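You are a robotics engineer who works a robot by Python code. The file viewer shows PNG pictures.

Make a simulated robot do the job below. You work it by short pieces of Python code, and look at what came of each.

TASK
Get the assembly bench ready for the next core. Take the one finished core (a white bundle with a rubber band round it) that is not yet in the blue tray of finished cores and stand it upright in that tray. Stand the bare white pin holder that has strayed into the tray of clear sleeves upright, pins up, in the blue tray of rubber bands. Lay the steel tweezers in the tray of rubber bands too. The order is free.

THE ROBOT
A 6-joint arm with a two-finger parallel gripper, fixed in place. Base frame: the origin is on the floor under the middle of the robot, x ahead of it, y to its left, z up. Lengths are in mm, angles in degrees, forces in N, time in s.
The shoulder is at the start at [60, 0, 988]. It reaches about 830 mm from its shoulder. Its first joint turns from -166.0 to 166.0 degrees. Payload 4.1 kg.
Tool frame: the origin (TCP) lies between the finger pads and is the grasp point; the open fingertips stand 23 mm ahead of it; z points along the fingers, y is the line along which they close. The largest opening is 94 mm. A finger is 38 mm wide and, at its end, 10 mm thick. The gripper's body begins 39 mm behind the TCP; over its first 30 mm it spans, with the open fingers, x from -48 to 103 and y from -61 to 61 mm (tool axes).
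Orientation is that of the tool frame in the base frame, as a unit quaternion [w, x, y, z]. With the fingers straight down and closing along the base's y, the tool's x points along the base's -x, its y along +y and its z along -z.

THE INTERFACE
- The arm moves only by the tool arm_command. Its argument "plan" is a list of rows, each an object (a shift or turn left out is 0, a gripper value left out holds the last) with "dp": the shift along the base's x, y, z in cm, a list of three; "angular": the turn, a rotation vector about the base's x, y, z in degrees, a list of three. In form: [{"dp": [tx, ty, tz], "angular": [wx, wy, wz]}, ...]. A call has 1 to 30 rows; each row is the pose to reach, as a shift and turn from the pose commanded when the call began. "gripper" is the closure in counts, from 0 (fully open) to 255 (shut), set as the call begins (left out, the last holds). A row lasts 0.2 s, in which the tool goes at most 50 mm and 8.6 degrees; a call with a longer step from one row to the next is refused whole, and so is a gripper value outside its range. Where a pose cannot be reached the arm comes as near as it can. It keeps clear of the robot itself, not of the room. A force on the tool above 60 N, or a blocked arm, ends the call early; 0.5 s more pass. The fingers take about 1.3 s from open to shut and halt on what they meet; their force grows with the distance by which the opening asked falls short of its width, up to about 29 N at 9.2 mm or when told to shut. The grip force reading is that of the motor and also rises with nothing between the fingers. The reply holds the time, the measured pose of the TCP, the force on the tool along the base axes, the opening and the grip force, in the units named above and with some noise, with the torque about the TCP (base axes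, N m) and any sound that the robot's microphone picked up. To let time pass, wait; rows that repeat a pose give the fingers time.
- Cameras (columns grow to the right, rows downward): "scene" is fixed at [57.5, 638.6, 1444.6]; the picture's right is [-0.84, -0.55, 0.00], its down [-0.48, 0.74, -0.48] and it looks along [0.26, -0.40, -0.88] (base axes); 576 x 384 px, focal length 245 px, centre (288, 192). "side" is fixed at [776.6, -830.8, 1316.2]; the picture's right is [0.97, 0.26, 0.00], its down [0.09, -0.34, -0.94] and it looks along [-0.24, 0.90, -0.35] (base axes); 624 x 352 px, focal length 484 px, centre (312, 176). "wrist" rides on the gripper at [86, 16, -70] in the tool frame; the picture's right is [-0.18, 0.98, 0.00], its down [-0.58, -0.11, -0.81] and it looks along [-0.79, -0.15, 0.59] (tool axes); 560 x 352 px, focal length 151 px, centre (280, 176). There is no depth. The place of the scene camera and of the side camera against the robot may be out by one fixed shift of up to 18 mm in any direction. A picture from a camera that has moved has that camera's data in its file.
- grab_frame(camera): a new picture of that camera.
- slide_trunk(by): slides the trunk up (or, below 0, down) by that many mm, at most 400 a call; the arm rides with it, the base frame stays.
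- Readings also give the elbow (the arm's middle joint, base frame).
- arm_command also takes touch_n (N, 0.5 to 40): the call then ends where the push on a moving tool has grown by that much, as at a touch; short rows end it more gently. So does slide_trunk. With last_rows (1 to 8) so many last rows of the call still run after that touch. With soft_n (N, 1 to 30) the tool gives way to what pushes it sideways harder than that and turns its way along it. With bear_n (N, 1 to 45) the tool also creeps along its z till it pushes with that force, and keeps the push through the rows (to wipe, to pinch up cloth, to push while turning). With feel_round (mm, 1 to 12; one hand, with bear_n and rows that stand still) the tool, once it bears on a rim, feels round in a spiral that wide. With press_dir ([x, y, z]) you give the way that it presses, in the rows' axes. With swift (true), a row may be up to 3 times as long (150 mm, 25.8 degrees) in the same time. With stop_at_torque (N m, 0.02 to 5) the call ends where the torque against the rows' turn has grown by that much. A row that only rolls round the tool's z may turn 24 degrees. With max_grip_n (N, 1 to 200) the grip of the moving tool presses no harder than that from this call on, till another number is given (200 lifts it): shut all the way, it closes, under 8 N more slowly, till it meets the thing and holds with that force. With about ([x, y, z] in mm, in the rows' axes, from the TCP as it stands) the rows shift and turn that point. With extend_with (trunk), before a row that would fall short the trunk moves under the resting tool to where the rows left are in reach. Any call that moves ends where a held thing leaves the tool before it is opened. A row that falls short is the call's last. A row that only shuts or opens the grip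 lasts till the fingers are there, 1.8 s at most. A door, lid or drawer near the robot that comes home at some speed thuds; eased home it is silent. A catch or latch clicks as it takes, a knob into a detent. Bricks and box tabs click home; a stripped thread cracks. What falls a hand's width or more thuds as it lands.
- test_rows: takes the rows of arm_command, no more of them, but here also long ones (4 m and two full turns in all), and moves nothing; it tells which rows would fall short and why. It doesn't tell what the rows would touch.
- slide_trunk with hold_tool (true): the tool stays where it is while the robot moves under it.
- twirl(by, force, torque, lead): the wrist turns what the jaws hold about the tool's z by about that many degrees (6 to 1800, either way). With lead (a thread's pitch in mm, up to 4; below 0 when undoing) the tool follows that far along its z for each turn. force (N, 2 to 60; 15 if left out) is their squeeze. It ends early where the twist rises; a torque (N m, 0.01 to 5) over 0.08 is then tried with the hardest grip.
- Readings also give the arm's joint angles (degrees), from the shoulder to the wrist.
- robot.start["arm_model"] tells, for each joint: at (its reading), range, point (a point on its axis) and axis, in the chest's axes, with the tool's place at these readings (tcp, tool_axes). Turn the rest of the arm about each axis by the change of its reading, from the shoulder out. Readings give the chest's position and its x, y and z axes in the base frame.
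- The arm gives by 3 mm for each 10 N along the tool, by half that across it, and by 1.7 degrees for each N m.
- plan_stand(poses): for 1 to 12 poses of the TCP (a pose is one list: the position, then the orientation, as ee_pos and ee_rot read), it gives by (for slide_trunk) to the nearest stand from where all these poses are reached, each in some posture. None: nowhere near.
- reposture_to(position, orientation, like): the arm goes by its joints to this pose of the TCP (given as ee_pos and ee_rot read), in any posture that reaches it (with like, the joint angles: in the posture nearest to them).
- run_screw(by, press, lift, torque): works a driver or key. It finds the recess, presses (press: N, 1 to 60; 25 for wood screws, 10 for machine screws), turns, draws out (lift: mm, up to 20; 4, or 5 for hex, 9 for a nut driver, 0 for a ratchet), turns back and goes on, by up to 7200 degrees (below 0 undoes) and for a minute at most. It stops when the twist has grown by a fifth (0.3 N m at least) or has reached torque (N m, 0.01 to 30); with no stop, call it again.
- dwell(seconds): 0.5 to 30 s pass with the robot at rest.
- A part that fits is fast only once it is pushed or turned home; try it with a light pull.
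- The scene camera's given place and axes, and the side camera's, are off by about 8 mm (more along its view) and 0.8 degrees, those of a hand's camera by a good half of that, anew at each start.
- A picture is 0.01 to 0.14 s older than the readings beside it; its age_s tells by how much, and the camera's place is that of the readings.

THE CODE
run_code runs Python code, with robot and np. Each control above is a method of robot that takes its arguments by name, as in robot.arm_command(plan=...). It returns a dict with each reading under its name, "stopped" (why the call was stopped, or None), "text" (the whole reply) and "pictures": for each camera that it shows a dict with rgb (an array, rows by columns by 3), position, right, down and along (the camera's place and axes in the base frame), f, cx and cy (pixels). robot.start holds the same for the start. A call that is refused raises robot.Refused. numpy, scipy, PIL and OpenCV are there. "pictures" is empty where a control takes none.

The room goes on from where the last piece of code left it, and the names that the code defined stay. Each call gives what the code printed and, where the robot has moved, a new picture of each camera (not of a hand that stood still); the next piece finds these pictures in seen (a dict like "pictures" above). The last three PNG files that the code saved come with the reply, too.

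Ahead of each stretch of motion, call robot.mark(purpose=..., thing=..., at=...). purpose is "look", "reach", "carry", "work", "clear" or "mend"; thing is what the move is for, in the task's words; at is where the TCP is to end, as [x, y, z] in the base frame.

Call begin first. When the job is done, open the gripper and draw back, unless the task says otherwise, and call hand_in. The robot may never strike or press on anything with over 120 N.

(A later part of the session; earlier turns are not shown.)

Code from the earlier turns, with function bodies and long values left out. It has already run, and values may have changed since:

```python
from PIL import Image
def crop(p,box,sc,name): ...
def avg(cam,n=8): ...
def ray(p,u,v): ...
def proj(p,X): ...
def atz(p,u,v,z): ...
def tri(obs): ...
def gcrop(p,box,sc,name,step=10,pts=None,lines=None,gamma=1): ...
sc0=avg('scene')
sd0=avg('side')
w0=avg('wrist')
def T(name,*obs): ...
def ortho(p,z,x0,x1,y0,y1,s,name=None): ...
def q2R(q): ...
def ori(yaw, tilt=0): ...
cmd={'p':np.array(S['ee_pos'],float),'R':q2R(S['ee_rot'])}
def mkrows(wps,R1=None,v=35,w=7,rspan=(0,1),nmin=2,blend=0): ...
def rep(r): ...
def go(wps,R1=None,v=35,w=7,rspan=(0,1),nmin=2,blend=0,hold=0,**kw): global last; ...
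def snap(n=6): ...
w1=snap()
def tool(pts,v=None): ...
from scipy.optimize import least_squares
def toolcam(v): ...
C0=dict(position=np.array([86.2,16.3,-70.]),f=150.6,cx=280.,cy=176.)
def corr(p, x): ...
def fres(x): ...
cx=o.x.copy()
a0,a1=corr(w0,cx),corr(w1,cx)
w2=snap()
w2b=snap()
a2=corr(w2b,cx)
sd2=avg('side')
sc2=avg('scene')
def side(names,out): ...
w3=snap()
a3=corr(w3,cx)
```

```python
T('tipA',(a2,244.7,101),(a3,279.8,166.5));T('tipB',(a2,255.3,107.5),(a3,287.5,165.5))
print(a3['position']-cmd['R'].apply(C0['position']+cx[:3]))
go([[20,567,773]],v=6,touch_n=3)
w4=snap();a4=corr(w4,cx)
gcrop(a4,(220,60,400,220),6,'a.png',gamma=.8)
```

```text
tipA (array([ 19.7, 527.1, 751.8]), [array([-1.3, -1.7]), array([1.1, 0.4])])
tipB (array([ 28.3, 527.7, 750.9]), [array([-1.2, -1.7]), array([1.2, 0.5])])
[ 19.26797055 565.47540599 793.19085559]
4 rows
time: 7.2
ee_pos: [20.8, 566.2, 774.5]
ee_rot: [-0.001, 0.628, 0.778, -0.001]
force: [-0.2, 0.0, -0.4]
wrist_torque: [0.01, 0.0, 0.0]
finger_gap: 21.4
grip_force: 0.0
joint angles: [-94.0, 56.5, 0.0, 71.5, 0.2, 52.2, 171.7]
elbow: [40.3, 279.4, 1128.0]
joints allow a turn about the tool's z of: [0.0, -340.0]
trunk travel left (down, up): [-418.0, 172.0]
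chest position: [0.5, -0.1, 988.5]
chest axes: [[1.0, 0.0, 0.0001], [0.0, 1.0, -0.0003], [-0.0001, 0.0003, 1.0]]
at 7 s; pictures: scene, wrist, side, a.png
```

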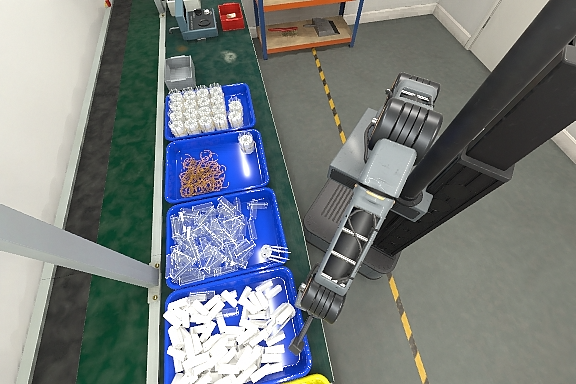

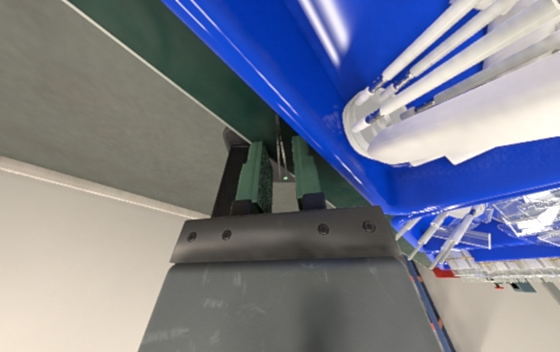

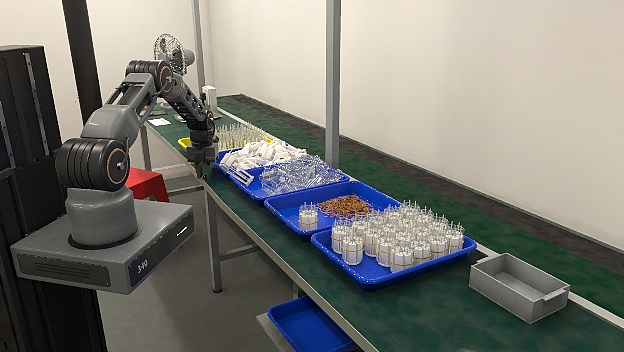

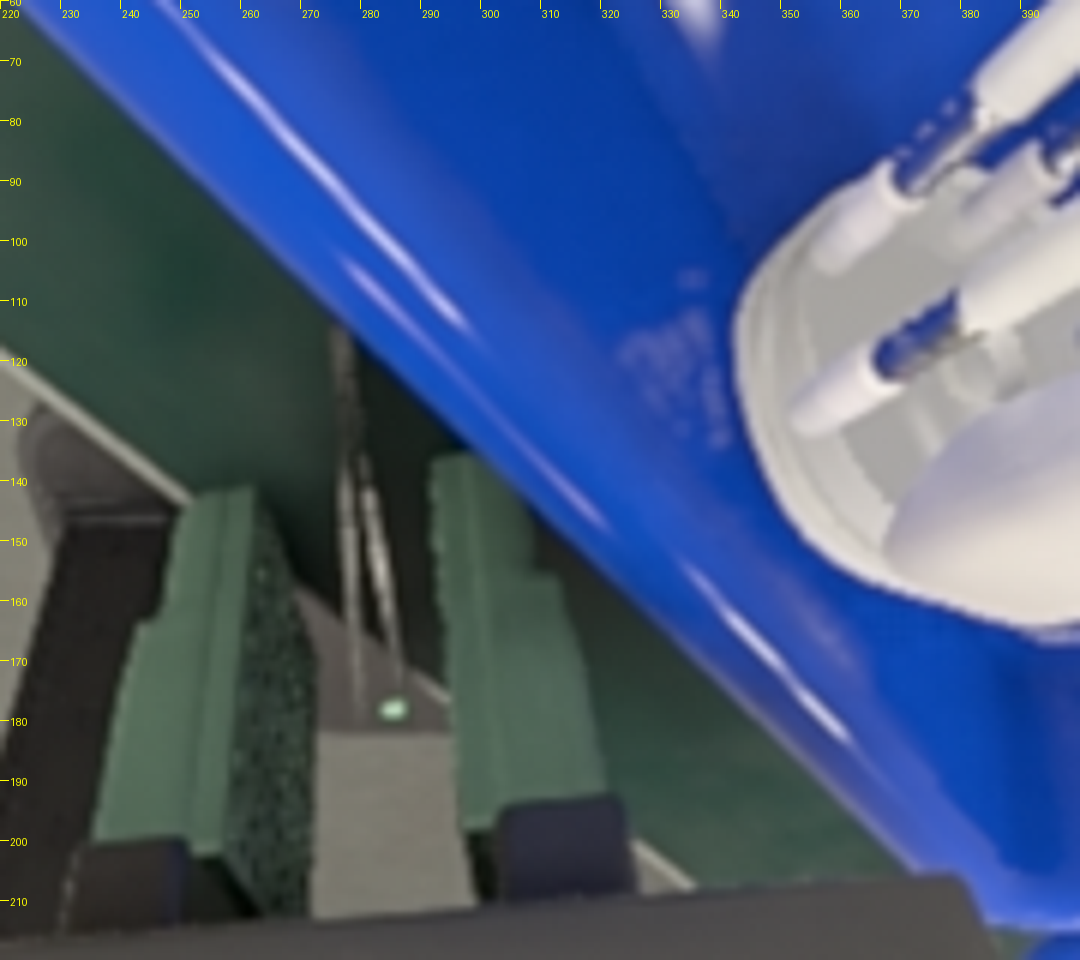

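```python
from scipy.ndimage import map_coordinates
def ridge(p,A,B,n=14,w=3):
    A=np.array(A,float);B=np.array(B,float);t=(B-A)/np.linalg.norm(B-A);nn=np.array([-t[1],t[0]]);g=p['rgb'].mean(2);out=[]
    s=np.linspace(-w,w,61)
    for f in np.linspace(0,1,n):
        c=A+(B-A)*f;pr=np.mean([map_coordinates(g,(c+t*k+s[:,None]*nn-0.5)[:,::-1].T,order=3) for k in(-1,0,1)],0)
        out.append(c+s[pr.argmax()]*nn)
    return np.array(out)
E=[(w0,ridge(w0,(358,16),(291,98))),(w1,ridge(w1,(265.7,5),(269.5,160))),(w2,ridge(w2,(258,5),(268.5,158))),(w3,ridge(w3,(221,98),(274,143.5))),(w4,ridge(w4,(221,121),(249,142)))]
def lres(x,c=None):
    c=cx if c is None else c
    th=np.radians(x[0]);t=np.array([np.cos(th),np.sin(th),0]);P0=np.array([x[1],540,x[2]]);r=[]
    for p,pts in E:
        q=corr(p,c);A,B=proj(q,P0),proj(q,P0+t*20);d=(B-A)/np.linalg.norm(B-A);r.append((pts-A)@[-d[1],d[0]])
    return np.concatenate(r)
o=least_squares(lres,[-47,30,750],loss='soft_l1');print(o.x,o.fun.reshape(5,-1).round(1))
r=robot.grab_frame(camera='wrist');print(r['text'])
```

```text
[-47.91957883  28.89228365 750.07702708] [[-1.  -0.8 -0.6 -0.6 -0.6 -0.6 -0.5 -0.5 -0.3 -0.3 -0.2 -0.1 -0.1 -0. ]
 [-2.  -1.8 -1.7 -1.5 -1.4 -1.3 -0.9 -1.  -0.8 -0.4 -0.6 -0.2 -0.1 -0.1]
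 [ 0.4  0.3  0.3  0.7  0.9  0.7  1.   1.   0.7  0.9  1.   1.   1.   1.3]
 [-0.  -0.1  0.1 -0.   0.   0.2  0.2  0.2  0.2  0.3  0.4  0.4  0.5  0.8]
 [-0.5 -0.4 -0.4 -0.4 -0.4 -0.4 -0.3 -0.3 -0.2 -0.3 -0.2 -0.2 -0.1 -0.1]]
taken
at 7 s; pictures: none, as the robot has not moved
```

```python
r=robot.arm_command(plan=[{'dp':[0,0,0]}],gripper=255,max_grip_n=15);last=r;print(r['text'])
w5=snap();a5=corr(w5,cx)
gcrop(a5,(220,60,400,220),6,'a.png',gamma=.8)
ortho(sc0,742,300,720,160,580,2.5,'b.png')
```

```text
time: 9.7
ee_pos: [20.2, 566.5, 774.3]
ee_rot: [0.0, 0.628, 0.778, -0.002]
force: [0.5, -0.4, -0.2]
mean force: [0.08, 0.15, 0.05]
wrist_torque: [0.02, 0.0, 0.03]
finger_gap: 0.9
grip_force: 29.3
joint angles: [-94.0, 56.7, 0.0, 71.2, 0.2, 52.3, 171.7]
elbow: [41.1, 279.4, 1130.7]
joints allow a turn about the tool's z of: [0.0, -340.0]
trunk travel left (down, up): [-418.0, 172.0]
chest position: [0.5, -0.2, 988.5]
chest axes: [[1.0, 0.0, 0.0001], [0.0, 1.0, -0.0002], [-0.0001, 0.0002, 1.0]]
at 10 s; pictures: scene, wrist, side, a.png, b.png
```

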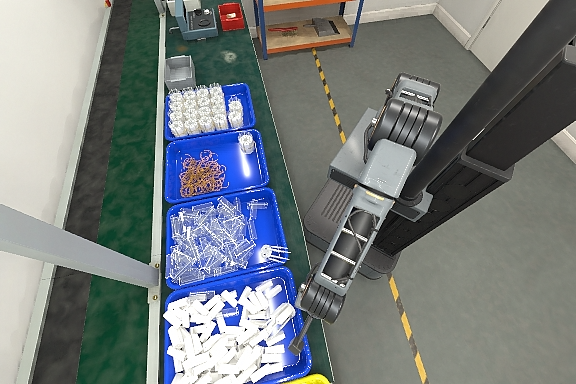

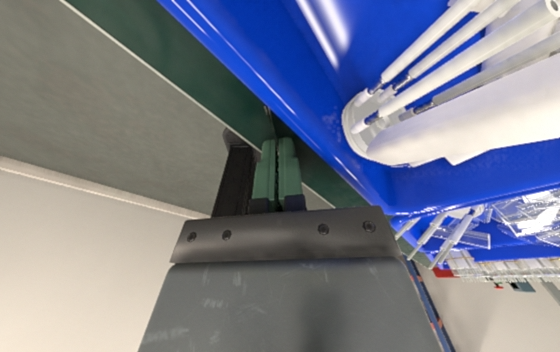

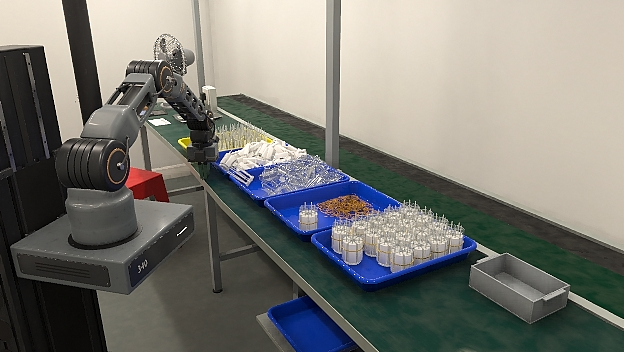

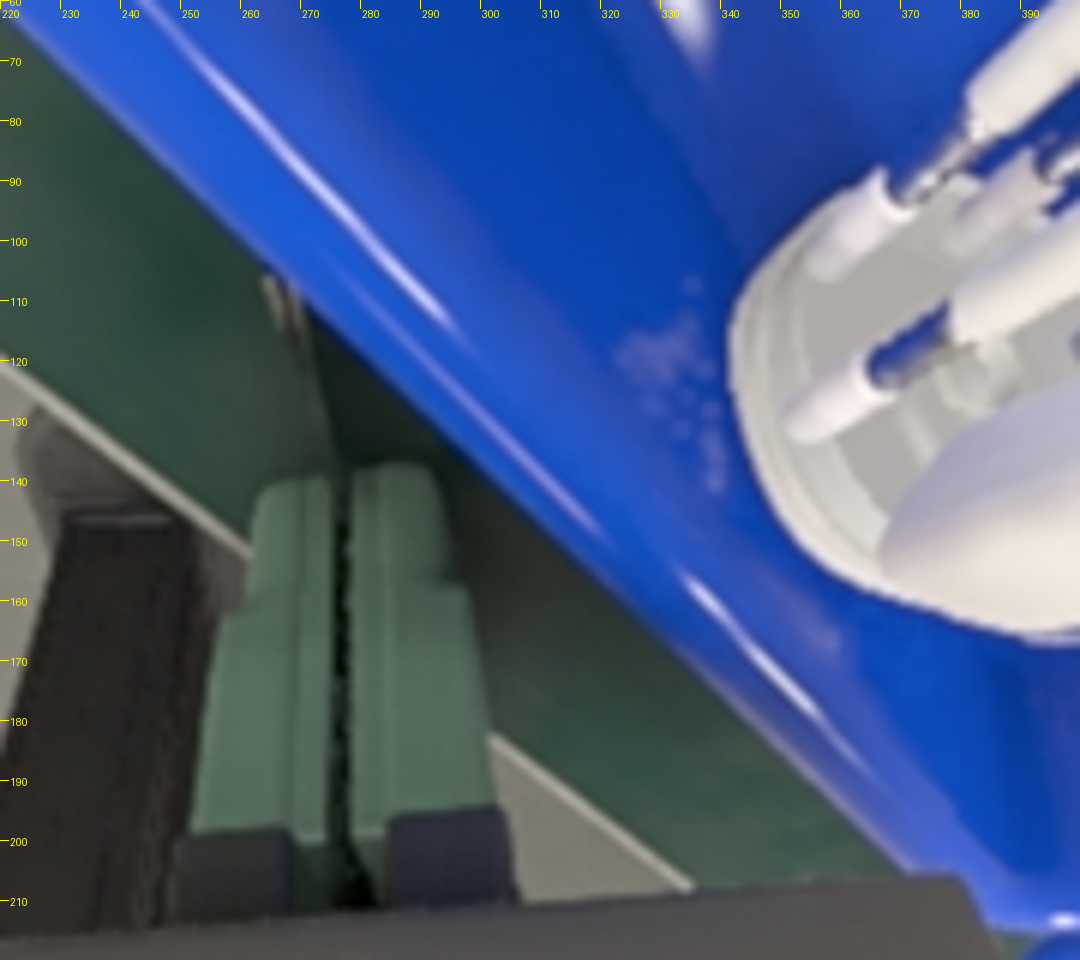

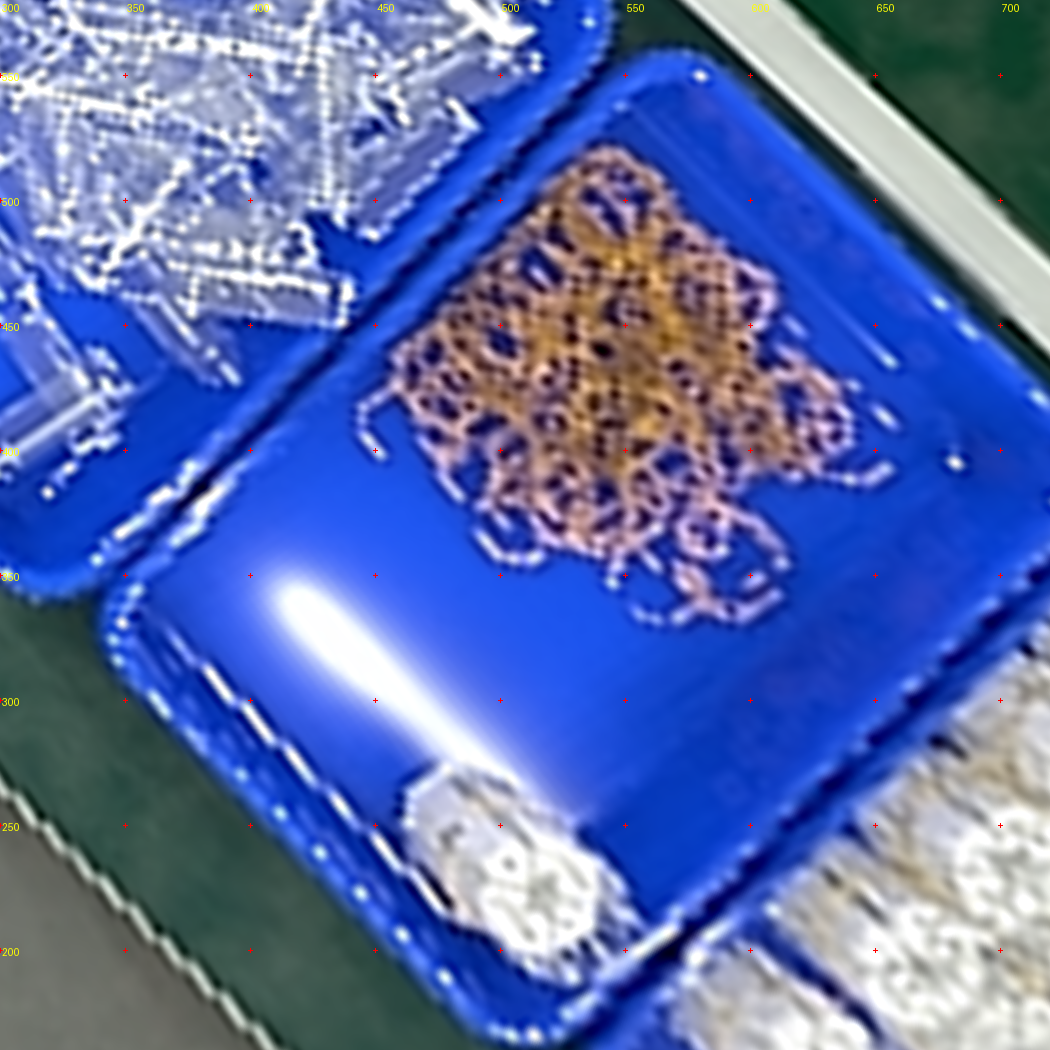

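```python
def uv(u,v,z): return np.array([(u+v)/2**.5,(v-u)/2**.5,z])
robot.mark(purpose='carry',thing='steel tweezers',at=uv(68,518,777).round().tolist())
go([[20,567,872],[185,475,872]],ori(-60),v=28,blend=45,rspan=(0.25,1))
w6=snap();a6=corr(w6,cx)
gcrop(a6,(200,0,380,160),6,'a.png',gamma=1)
```

```text
13 rows
time: 12.7
ee_pos: [184.6, 473.7, 873.7]
ee_rot: [0.0, 0.498, 0.867, 0.0]
force: [-0.5, 0.6, 0.3]
wrist_torque: [0.0, -0.03, -0.02]
finger_gap: 1.5
grip_force: 15.6
joint angles: [-75.2, 33.5, 0.0, 94.4, 0.0, 52.1, 134.8]
elbow: [112.5, 198.9, 1228.9]
joints allow a turn about the tool's z of: [30.0, -300.0]
trunk travel left (down, up): [-418.0, 172.0]
chest position: [0.7, -0.1, 988.5]
chest axes: [[1.0, 0.0, -0.0001], [0.0, 1.0, -0.0003], [0.0001, 0.0003, 1.0]]
at 13 s; pictures: scene, wrist, side, a.png
```

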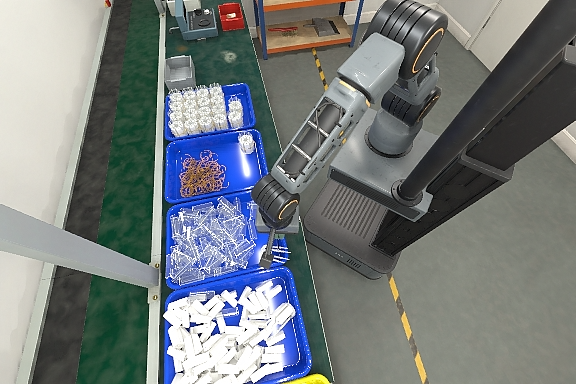

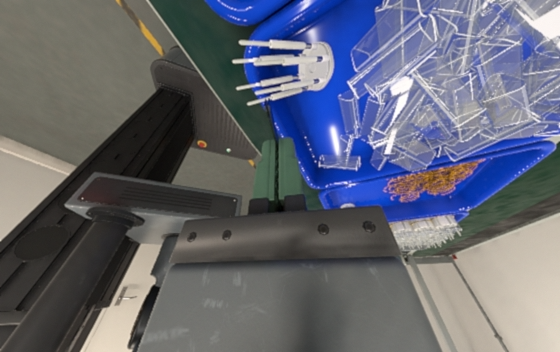

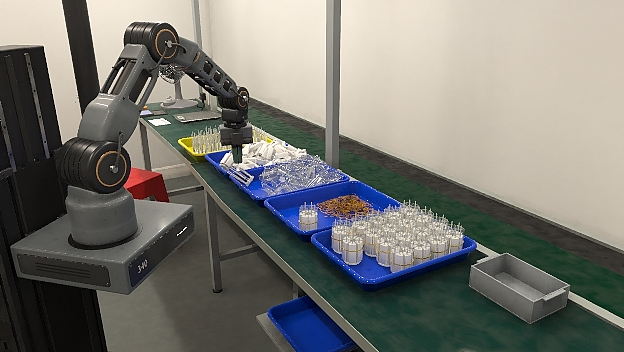

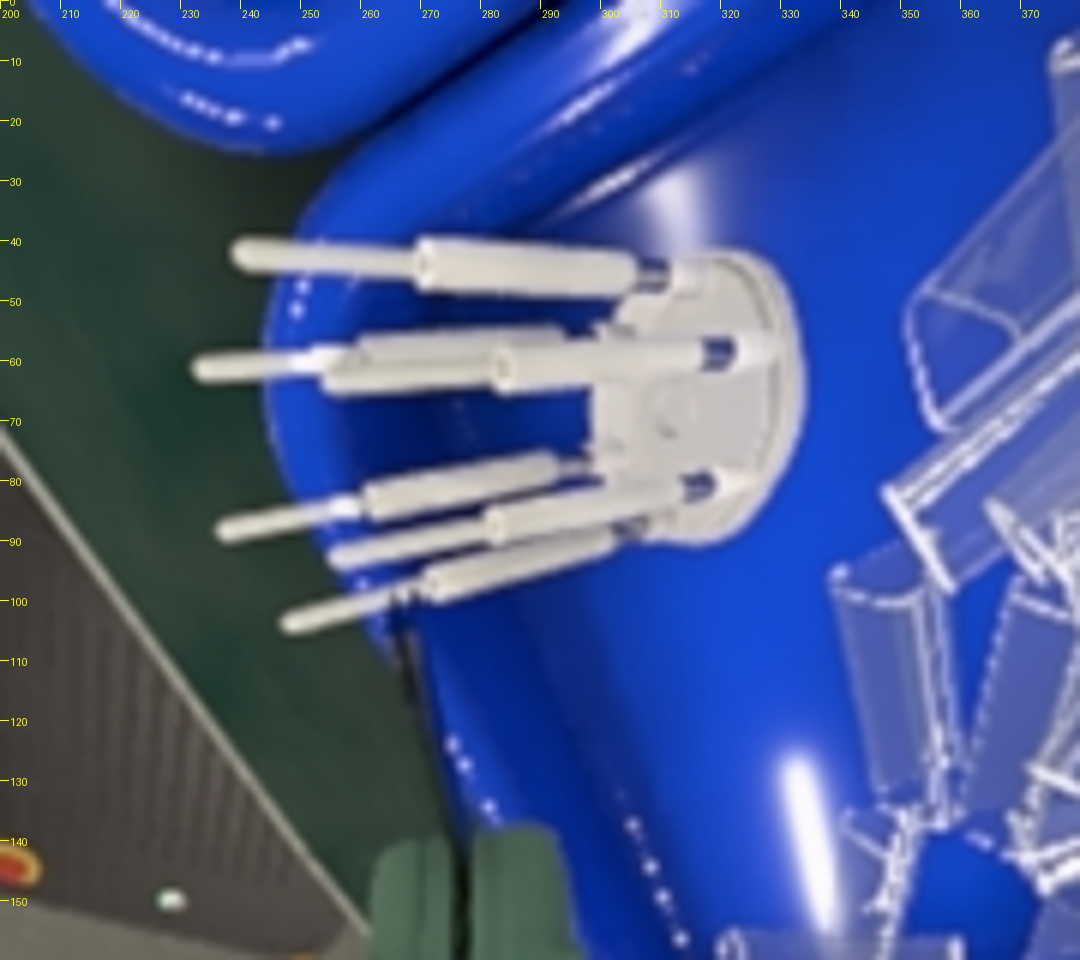

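```python
go([uv(20,516,868),uv(68,520,835)],ori(-45),v=35,blend=40)
w7=snap();a7=corr(w7,cx)
gcrop(a7,(200,0,500,220),4,'a.png',step=20)
ortho(a7,753,300,620,180,520,3,'b.png')
```

```text
11 rows
time: 15.4
ee_pos: [415.7, 320.0, 836.4]
ee_rot: [-0.003, 0.381, 0.924, -0.001]
force: [0.0, 0.1, 0.0]
wrist_torque: [0.0, -0.02, -0.02]
finger_gap: 1.5
grip_force: 15.0
joint angles: [-41.8, 35.6, 0.0, 98.3, 0.3, 46.3, 86.5]
elbow: [218.1, 141.0, 1217.7]
joints allow a turn about the tool's z of: [80.0, -260.0]
trunk travel left (down, up): [-418.0, 172.0]
chest position: [0.6, -0.2, 988.5]
chest axes: [[1.0, 0.0, 0.0], [0.0, 1.0, -0.0002], [0.0, 0.0002, 1.0]]
at 15 s; pictures: scene, wrist, side, a.png, b.png
```

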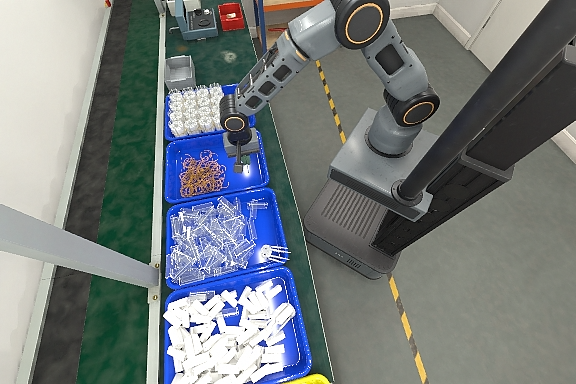

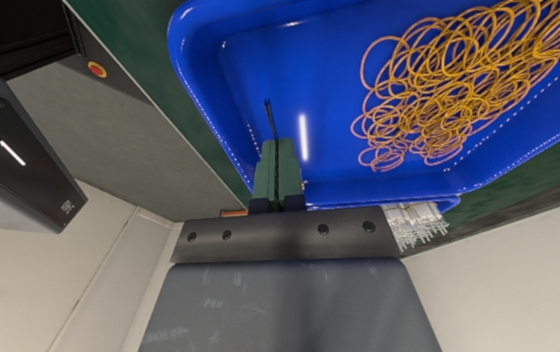

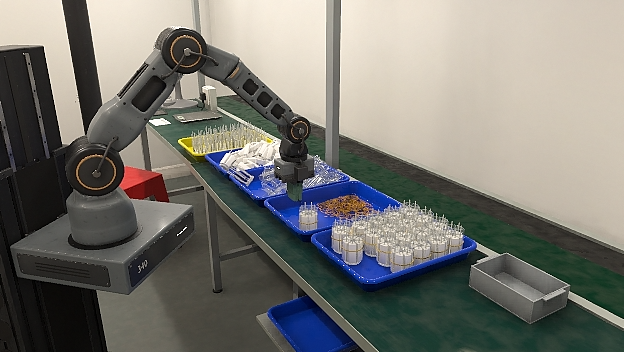

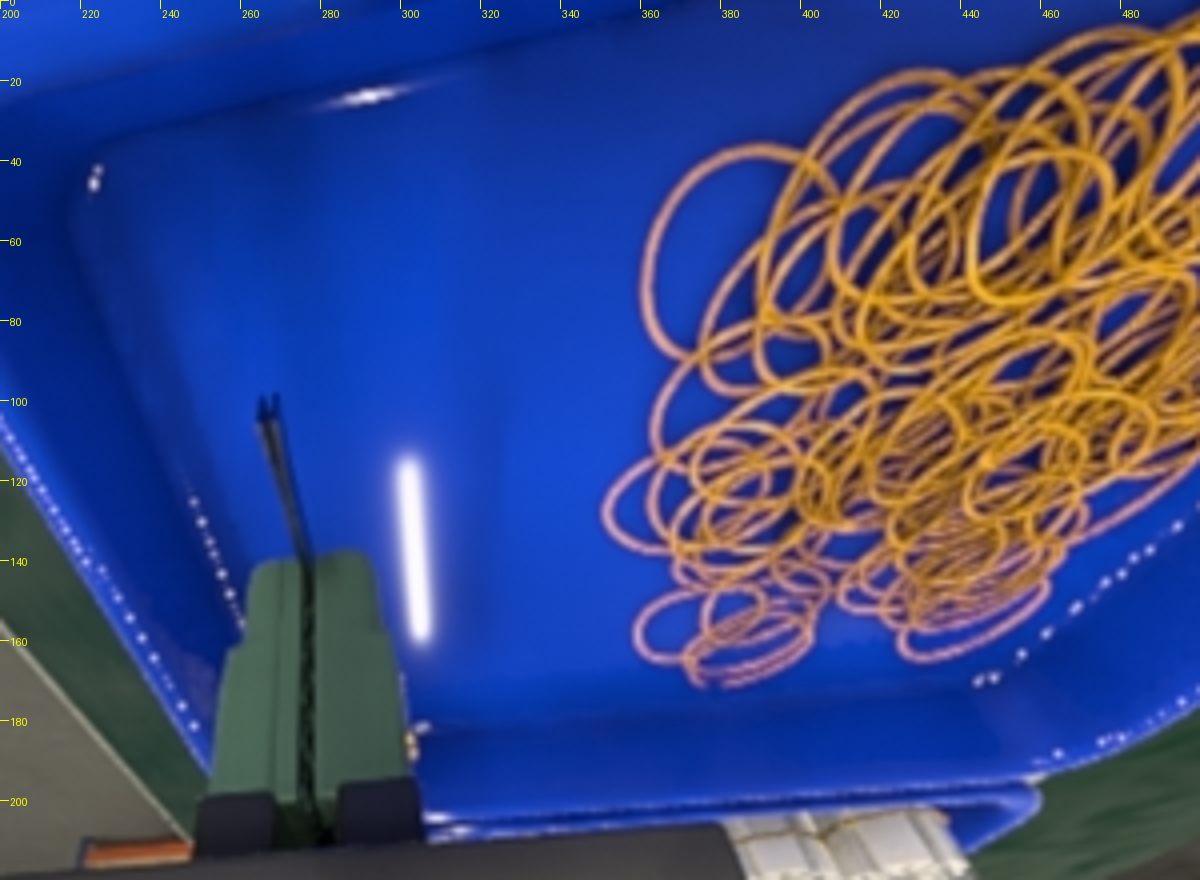

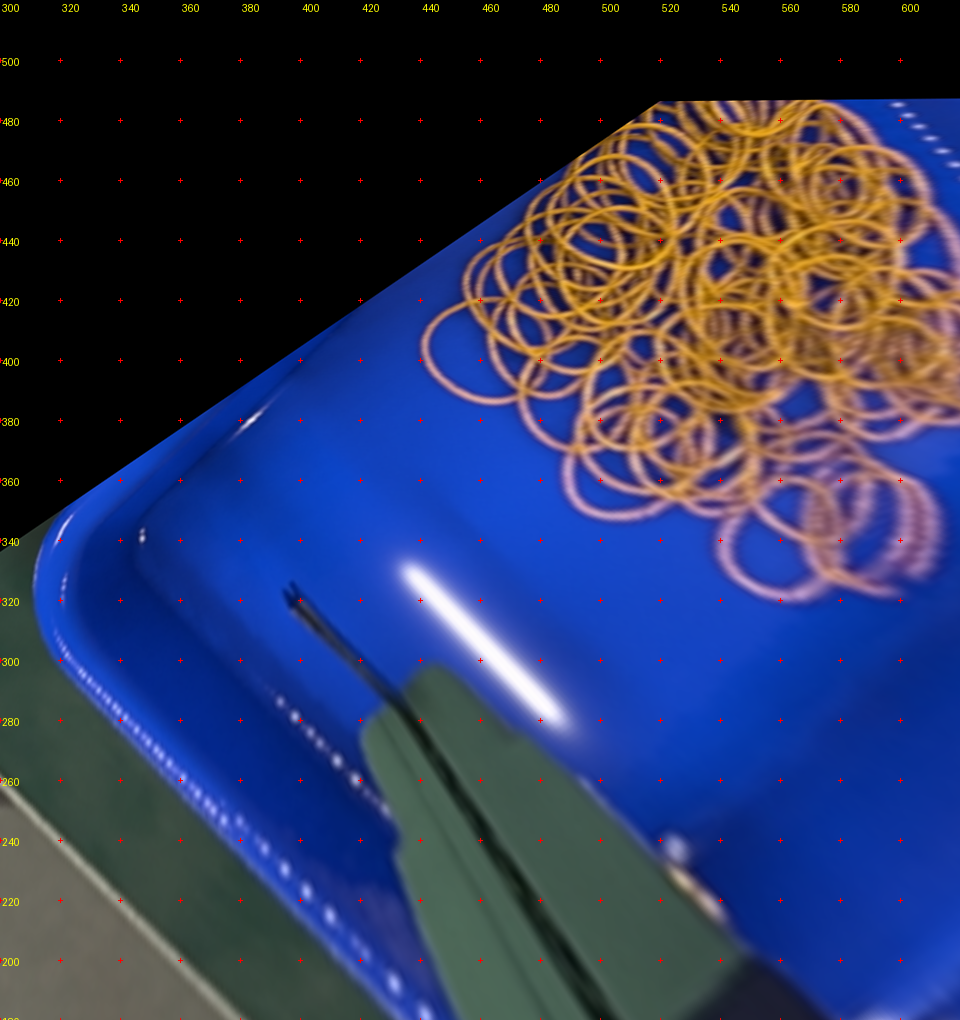

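```python
go([uv(68,512,786)],v=20)
go([uv(68,512,773)],v=2.5,touch_n=2)
w8=snap();a8=corr(w8,cx)
gcrop(a8,(200,60,380,220),6,'a.png',gamma=.8)
```

```text
4 rows
time: 16.7
ee_pos: [410.1, 314.3, 785.7]
ee_rot: [-0.001, 0.383, 0.924, 0.0]
force: [0.6, 0.3, -0.5]
wrist_torque: [-0.02, 0.0, -0.01]
finger_gap: 1.5
grip_force: 14.9
joint angles: [-41.8, 40.4, 0.0, 100.5, 0.2, 39.3, 86.6]
elbow: [229.6, 152.1, 1203.8]
joints allow a turn about the tool's z of: [80.0, -260.0]
trunk travel left (down, up): [-418.0, 172.0]
chest position: [0.6, -0.2, 988.5]
chest axes: [[1.0, 0.0, 0.0], [0.0, 1.0, -0.0002], [0.0, 0.0002, 1.0]]
7 rows
time: 18.6
ee_pos: [409.0, 313.1, 776.4]
ee_rot: [-0.001, 0.383, 0.924, 0.0]
force: [0.4, 0.0, 0.6]
wrist_torque: [0.01, 0.02, 0.03]
finger_gap: 1.5
grip_force: 15.3
joint angles: [-41.8, 41.7, 0.0, 100.4, 0.2, 38.2, 86.6]
elbow: [234.6, 155.8, 1198.1]
joints allow a turn about the tool's z of: [80.0, -260.0]
trunk travel left (down, up): [-418.0, 172.0]
chest position: [0.6, -0.3, 988.5]
chest axes: [[1.0, 0.0, 0.0], [0.0, 1.0, -0.0001], [0.0, 0.0001, 1.0]]
stopped in row 7: the force on the tool changed by as much as was asked; the commanded pose now lies on the row's line, as far along as the tool got
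at 19 s; pictures: scene, wrist, side, a.png
```

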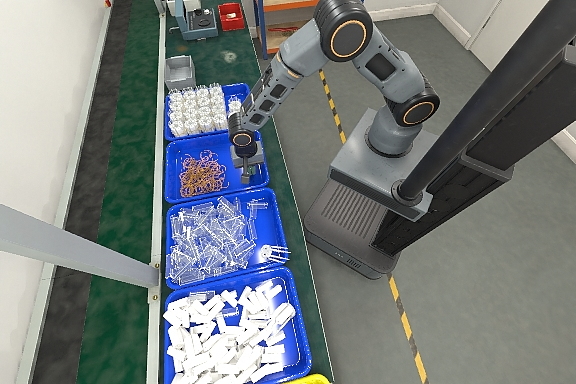

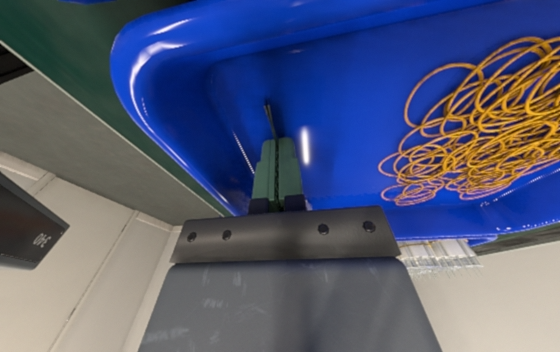

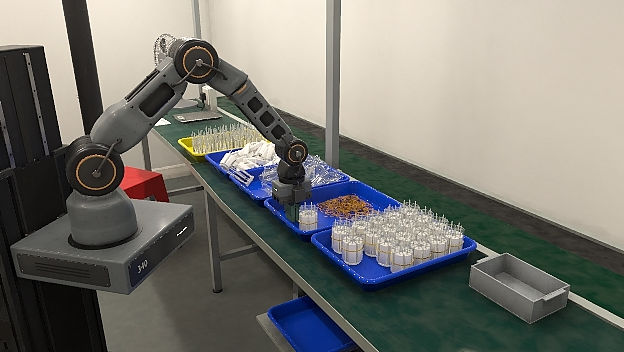

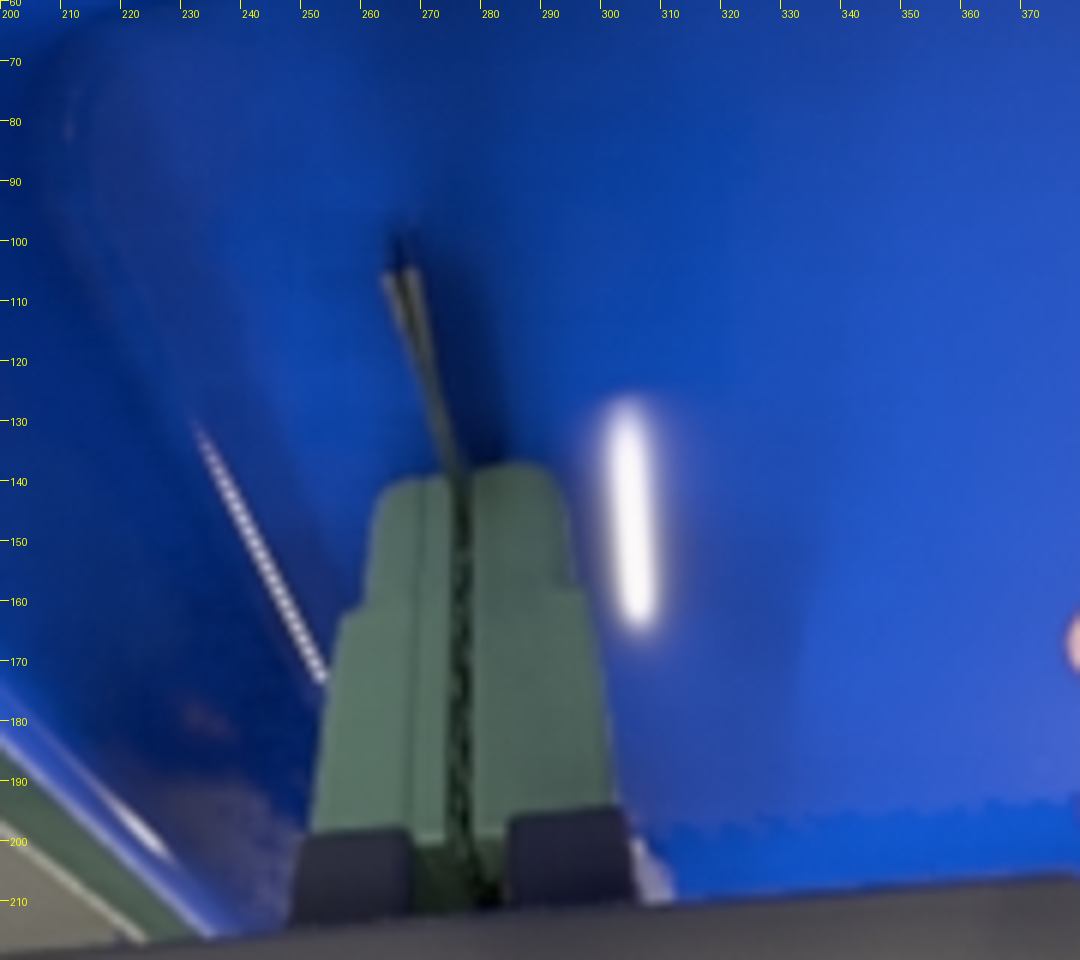

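```python
def hframe(h):
    az,el=np.radians(h[3:5]);a=np.array([-np.cos(az)*np.cos(el),-np.sin(az)*np.cos(el),np.sin(el)]);l=np.array([-np.sin(az),np.cos(az),0]);n=np.cross(l,a)
    return np.array(h[:3]),a,l,n
def hp(h,k,s,r=None):
    B,a,l,n=hframe(h);ph=np.radians(h[5]+60*k);r=h[6] if r is None else r
    return B+a*s+r*(l*np.cos(ph)+n*np.sin(ph))
# k: A0 C1 E2 F3 D4 B5 ; levels: 0 tip,1 shoulder,2 spring top,3 root
ob=[]
for k,L in {0:[(240,42),(270.5,43.7),(306,45.5),(315,46)],5:[(233,61.3),(259.5,59),(293.5,57)],1:[(254.7,63.3),(283.5,61.3),(316.5,59),(326.5,58)],4:[(237,88.5),(261.5,83.7),(293,78),(302,76.5)],2:[(255.7,93),(282,87.5),(313.5,81.3),(323,79.5)],3:[(247.7,104),(271.7,97.7),(302,89.5)]}.items():
    for j,q in enumerate(L): ob.append((w6,k,j,*q,.5))
ob+=[(w0,4,0,325.6,105,.5),(w0,5,0,334.3,100.6,.5),(w0,0,0,342.5,104,.5)]
def hres(h,ob,c):
    lev=[h[7],h[8],h[9],0]
    return np.concatenate([(proj(corr(p,c),hp(h,k,lev[j]))-[u,v])/sg for p,k,j,u,v,sg in ob])
o=least_squares(hres,[203,521,771,28,30,0,16,68,45,10],args=(ob,cx));h=o.x;print(h.round(1),np.abs(o.fun).max(),np.sqrt(np.diag(np.linalg.inv(o.jac.T@o.jac))).round(1))
def hl(h,R=20.5): return [[hp(h,k,0),hp(h,k,h[7])] for k in range(6)]+[[hp(h,k,0,R) for k in np.linspace(0,6,30)]]
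gcrop(a6,(220,20,350,120),6,'o0.png',lines=hl(h));gcrop(a1,(300,130,360,185),10,'o1.png',lines=hl(h));side(['o0.png','o1.png'],'a.png')
gcrop(a3,(375,170,490,255),7,'o0.png',lines=hl(h));gcrop(a4,(385,190,500,275),7,'o1.png',lines=hl(h));side(['o0.png','o1.png'],'b.png')
```

```text
[201.8 518.  766.3   9.   39.2 -17.   17.2  76.3  51.6  13. ] 6.245472276680971 [0.5 0.3 1.4 0.3 0.5 0.4 0.1 1.  0.8 0.5]
at 19 s; pictures: a.png, b.png
```

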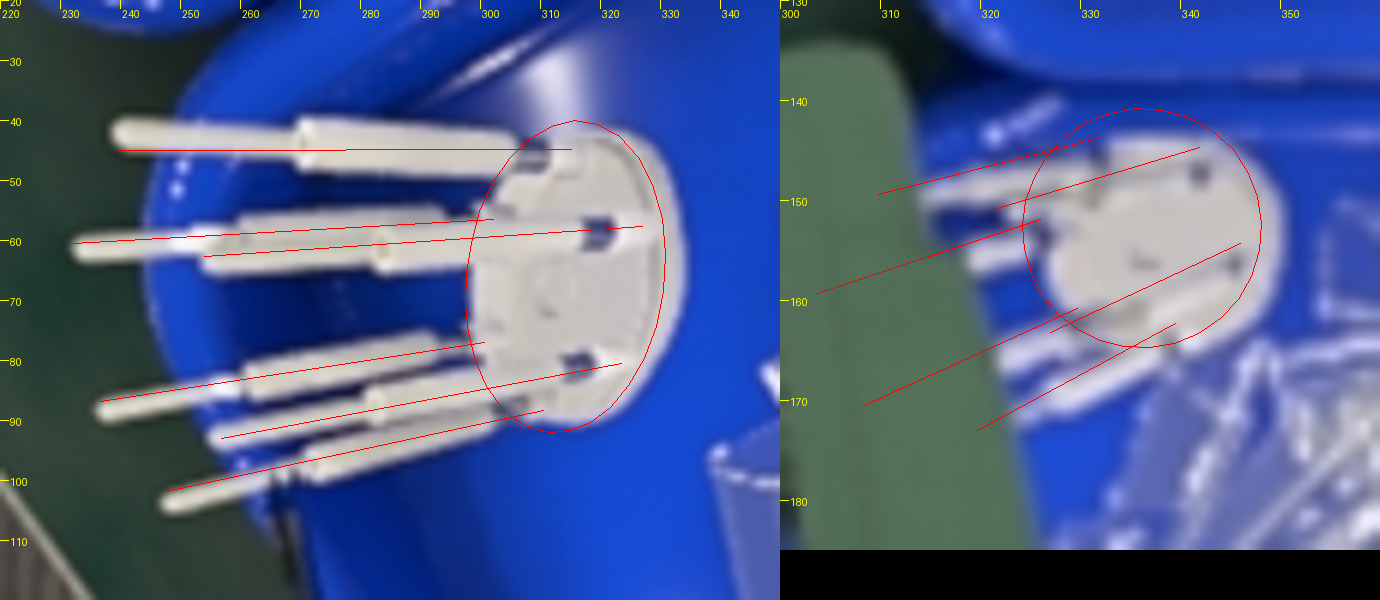

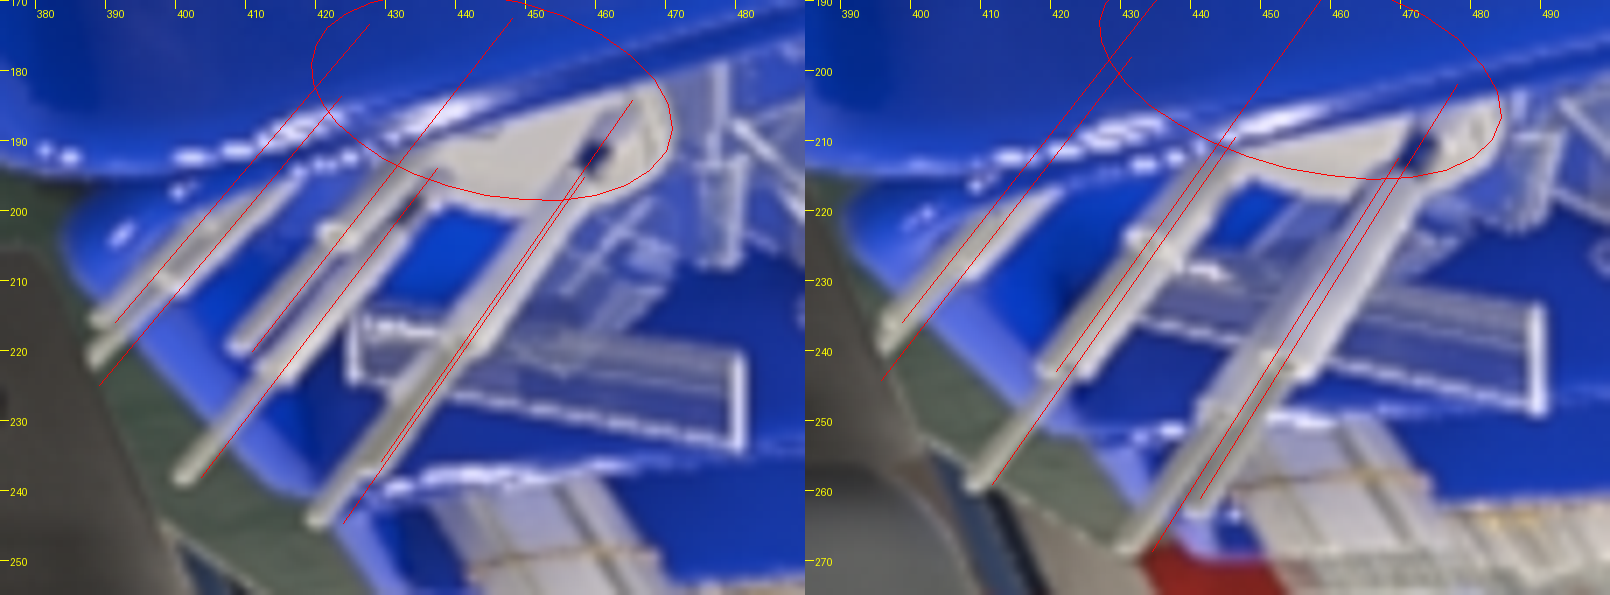

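```python
for k in range(6): print(k,proj(a3,hp(h,k,h[7])).round(1),proj(a4,hp(h,k,h[7])).round(1))
def hp(h,k,s,r=None):
    B,a,l,n=hframe(h);ph=np.radians(h[5]+60*k);r=h[6]+h[10]*s if r is None else r
    return B+a*s+r*(l*np.cos(ph)+n*np.sin(ph))
h=np.r_[h[:10],0]
def near(p,q,h=None):
    return int(np.argmin([np.linalg.norm(proj(corr(p,cx),hp(h,k,h[7]))-q) for k in range(6)]))
ob2=list(ob)
for p,L in((w3,[(389,215.6),(388.7,221),(408.7,219.5),(401,238.3),(420,244)]),(w4,[(419.5,243),(409,259.3),(430.7,268)])):
    for q in L: ob2.append((p,near(p,q,h),0,*q,.7))
ob2+=[(w1,1,3,343,147,1),(w1,2,3,346.5,156,1)]
wv=[w0,w1,w2,w3,w4,w6]
def allres(x):
    c=x[:9];hh=x[9:20]
    return np.r_[fres(c),hres(hh,ob2,c),lres(x[20:23],c)/1.5]
o=least_squares(allres,np.r_[cx,h,-47.9,28.9,750],loss='soft_l1');print(o.x.round(2),np.abs(o.fun).max(),np.sqrt((o.fun**2).mean()));print(np.sqrt(np.diag(np.linalg.inv(o.jac.T@o.jac))).round(2))
cx2=o.x[:9];h=o.x[9:20]
b6,b1,b3,b4,b0=[corr(w,cx2) for w in(w6,w1,w3,w4,w0)]
gcrop(b6,(220,20,350,120),6,'o0.png',lines=hl(h));gcrop(b1,(300,130,360,185),10,'o1.png',lines=hl(h));side(['o0.png','o1.png'],'a.png')
gcrop(b3,(375,170,490,255),7,'o0.png',lines=hl(h));gcrop(b0,(310,90,360,140),12,'o1.png',lines=hl(h));side(['o0.png','o1.png'],'b.png')
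ortho(b6,784,110,290,430,580,6,'c.png')
```

```text
0 [411.  220.2] [421.  243.1]
1 [429.4 235.9] [441.5 261.2]
2 [424.  244.7] [434.6 268.8]
3 [403.8 238.2] [411.7 259.2]
4 [389.3 225.1] [395.9 244.3]
5 [391.5 216.1] [398.9 236.1]
[ 3.1500e+00 -9.6000e-01  4.0300e+00  0.0000e+00  3.0000e-01  5.0000e-02
  1.7350e+01 -2.7120e+01  1.7370e+01  2.0156e+02  5.1828e+02  7.6475e+02
  1.0150e+01  3.8950e+01 -1.5810e+01  1.6420e+01  7.6620e+01  5.1850e+01
  1.3290e+01  2.0000e-02 -4.7920e+01  2.7960e+01  7.4947e+02] 7.304780380662123 1.386679100169415
[0.53 0.31 0.49 0.12 0.18 0.12 0.32 0.49 0.54 0.58 0.62 1.81 0.51 0.76
 0.57 0.23 1.35 1.04 0.61 0.01 0.37 0.46 0.87]
at 19 s; pictures: a.png, b.png, c.png
```

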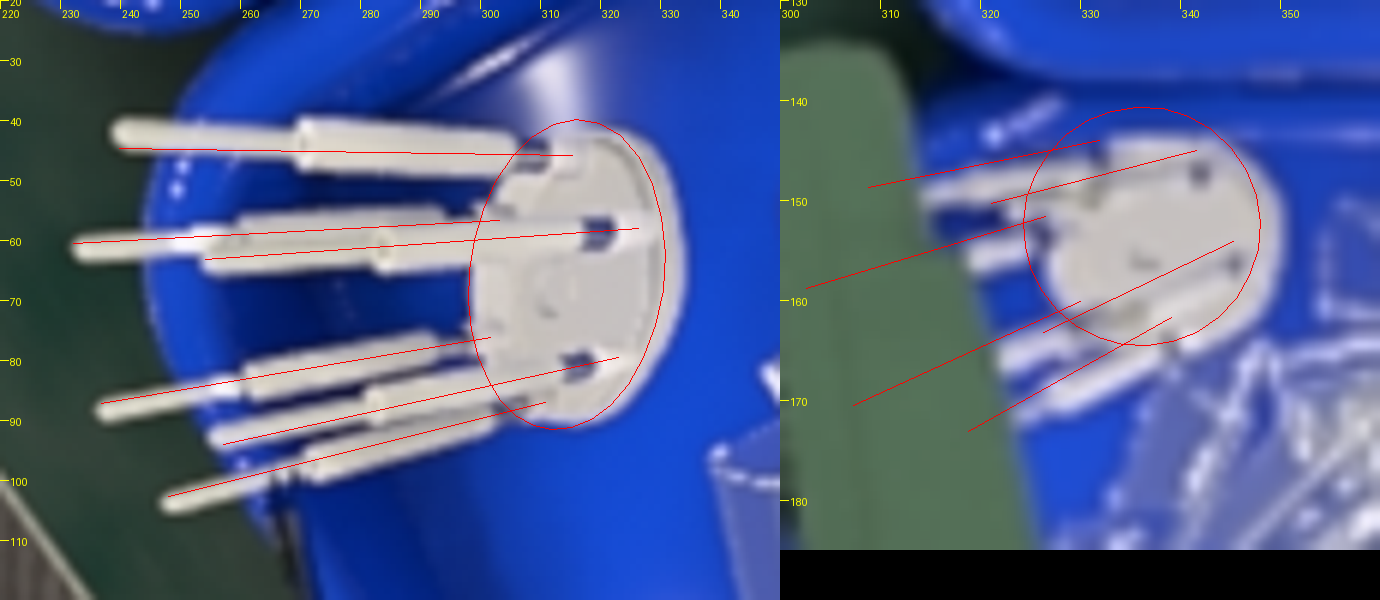

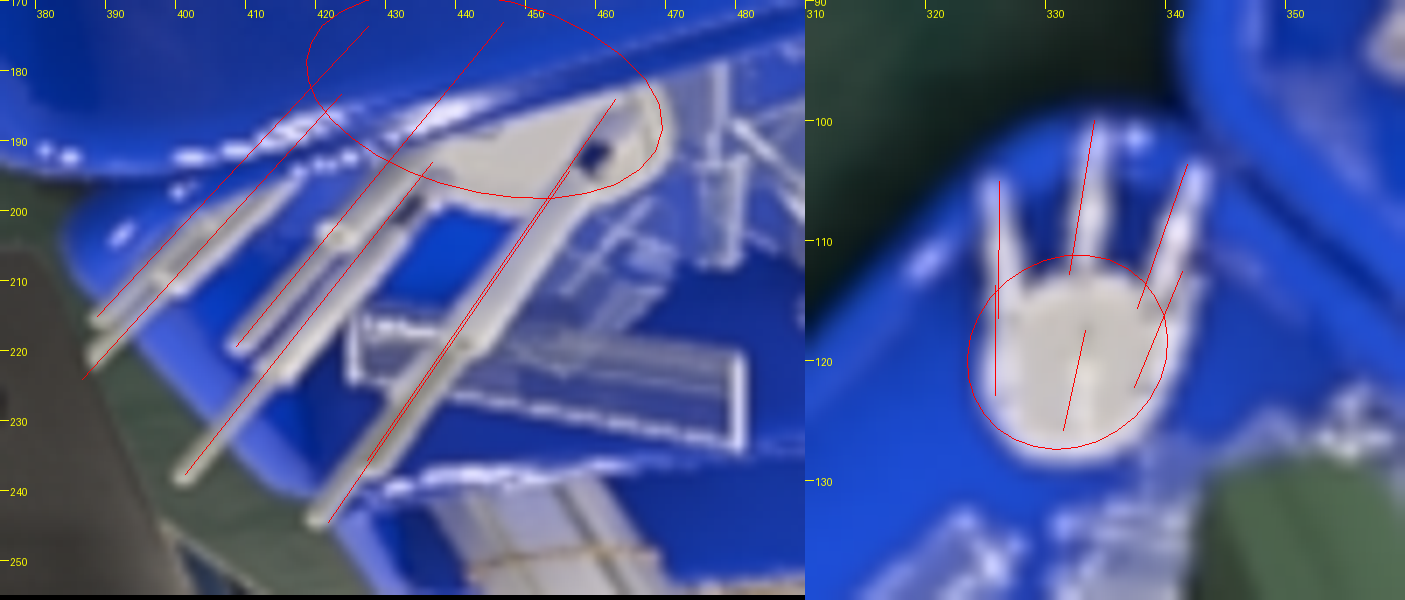

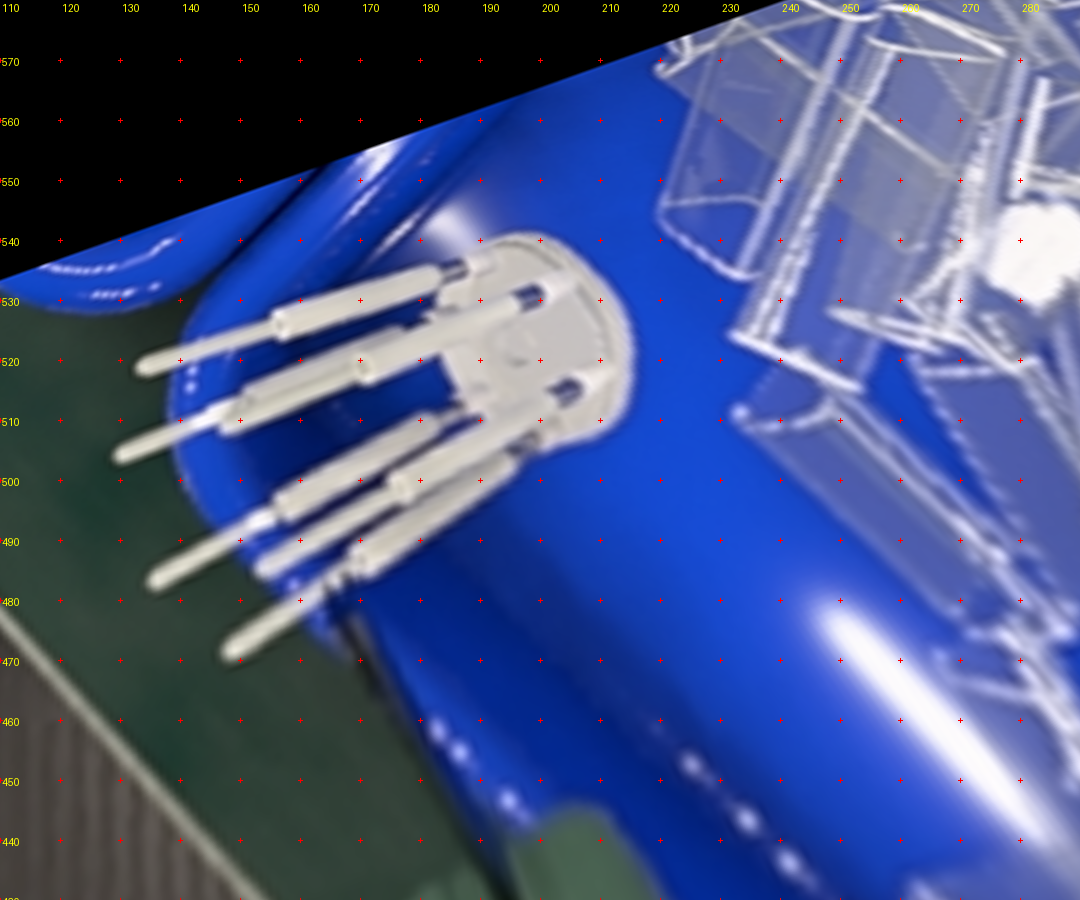

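```python
np.set_printoptions(suppress=True,precision=2)
PO={'A':[[(b6,240,42),(b3,408.7,219.5),(b4,419.5,243),(b0,342.5,104)],[(b6,270.5,43.7),(b3,423,203.7),(b4,433.5,224)],[(b6,309,45.7),(b1,332,146)]],
'C':[[(b6,254.7,63.3),(b4,440.5,262.5)],[(b6,283.5,61.3),(b3,442,219),(b4,454,243)],[(b6,319.5,58.8),(b1,342,147.3)]],
'E':[[(b6,255.7,93),(b3,420,244),(b4,430.7,268)],[(b6,282,87.5),(b3,433,226.5),(b4,444,249)],[(b6,316.5,81),(b3,460,192),(b1,345.5,156.3)]],
'F':[[(b6,247.7,104),(b3,401,238.3),(b4,409,259.3)],[(b6,271.7,97.7),(b3,414.5,223.5)],[(b6,305,88),(b3,433,199.5),(b1,339,164)]],
'D':[[(b6,237,88.5),(b3,388.7,221),(b0,325.6,105)],[(b6,261.5,83.7),(b3,400,211)]],
'B':[[(b6,233,61.3),(b3,389,215.6),(b0,334.3,100.6)],[(b6,296.5,56.7),(b1,326,153.7)]]}
PX={}
B,a,l,n=hframe(h)
for k,v in PO.items():
    PX[k]=[]
    for ob_ in v:
        X,e=tri(ob_);PX[k].append(X);d=X-B;print(k,X,np.abs(e).max(),'s',round(d@a,1),'r',round(np.hypot(d@l,d@n),1),'ph',round(np.degrees(np.arctan2(d@n,d@l))))
tips=np.array([v[0] for v in PX.values()]);tc=tips.mean(0);print(tc,np.linalg.svd(tips-tc)[2][2],np.linalg.norm(tips-tc,axis=1))
print(tri([(b6,313,68),(b1,336.5,155),(b0,333,119)]))
```

```text
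A [136.6 525.3 809.8] 1.0 s 77.1 r 18.9 ph -13
A [155.8 528.  794.6] 0.6 s 52.5 r 18.1 ph -13
A [189.8 525.7 758.5] 6.3 s 4.1 r 14.7 ph -50
C [148.6 522.1 823.8] 0.2 s 77.1 r 18.9 ph 46
C [167.  525.3 809.1] 0.7 s 53.4 r 19.0 ph 47
C [206.3 527.5 756.4] 2.5 s -10.1 r 8.6 ph -17
E [153.1 505.4 826. ] 0.4 s 77.4 r 16.7 ph 104
E [171.9 509.2 810.7] 0.7 s 52.8 r 16.8 ph 103
E [206.7 522.6 778.9] 10.2 s 4.4 r 15.0 ph 77
F [148.9 490.5 817.3] 0.2 s 77.1 r 18.8 ph 164
F [167.7 495.1 802.5] 0.1 s 52.8 r 17.8 ph 161
F [197.6 510.4 784.3] 9.9 s 16.4 r 13.8 ph 121
D [138.8 493.2 800.5] 2.0 s 74.0 r 19.4 ph -135
D [156.6 497.4 789. ] 0.1 s 52.5 r 16.9 ph -138
B [131.9 510.1 800. ] 0.7 s 76.6 r 17.1 ph -76
B [179.  517.7 777.4] 7.4 s 25.3 r 5.4 ph -51
[142.98 507.77 812.9 ] [ 0.79  0.18 -0.58] [18.91 18.86 16.72 18.78 19.58 17.17]
(array([198.8, 519.7, 771.2]), [array([-1. , -0.3]), array([-0.1, -0.6]), array([-0. ,  0.8])])
at 19 s; pictures: none, as the robot has not moved
```

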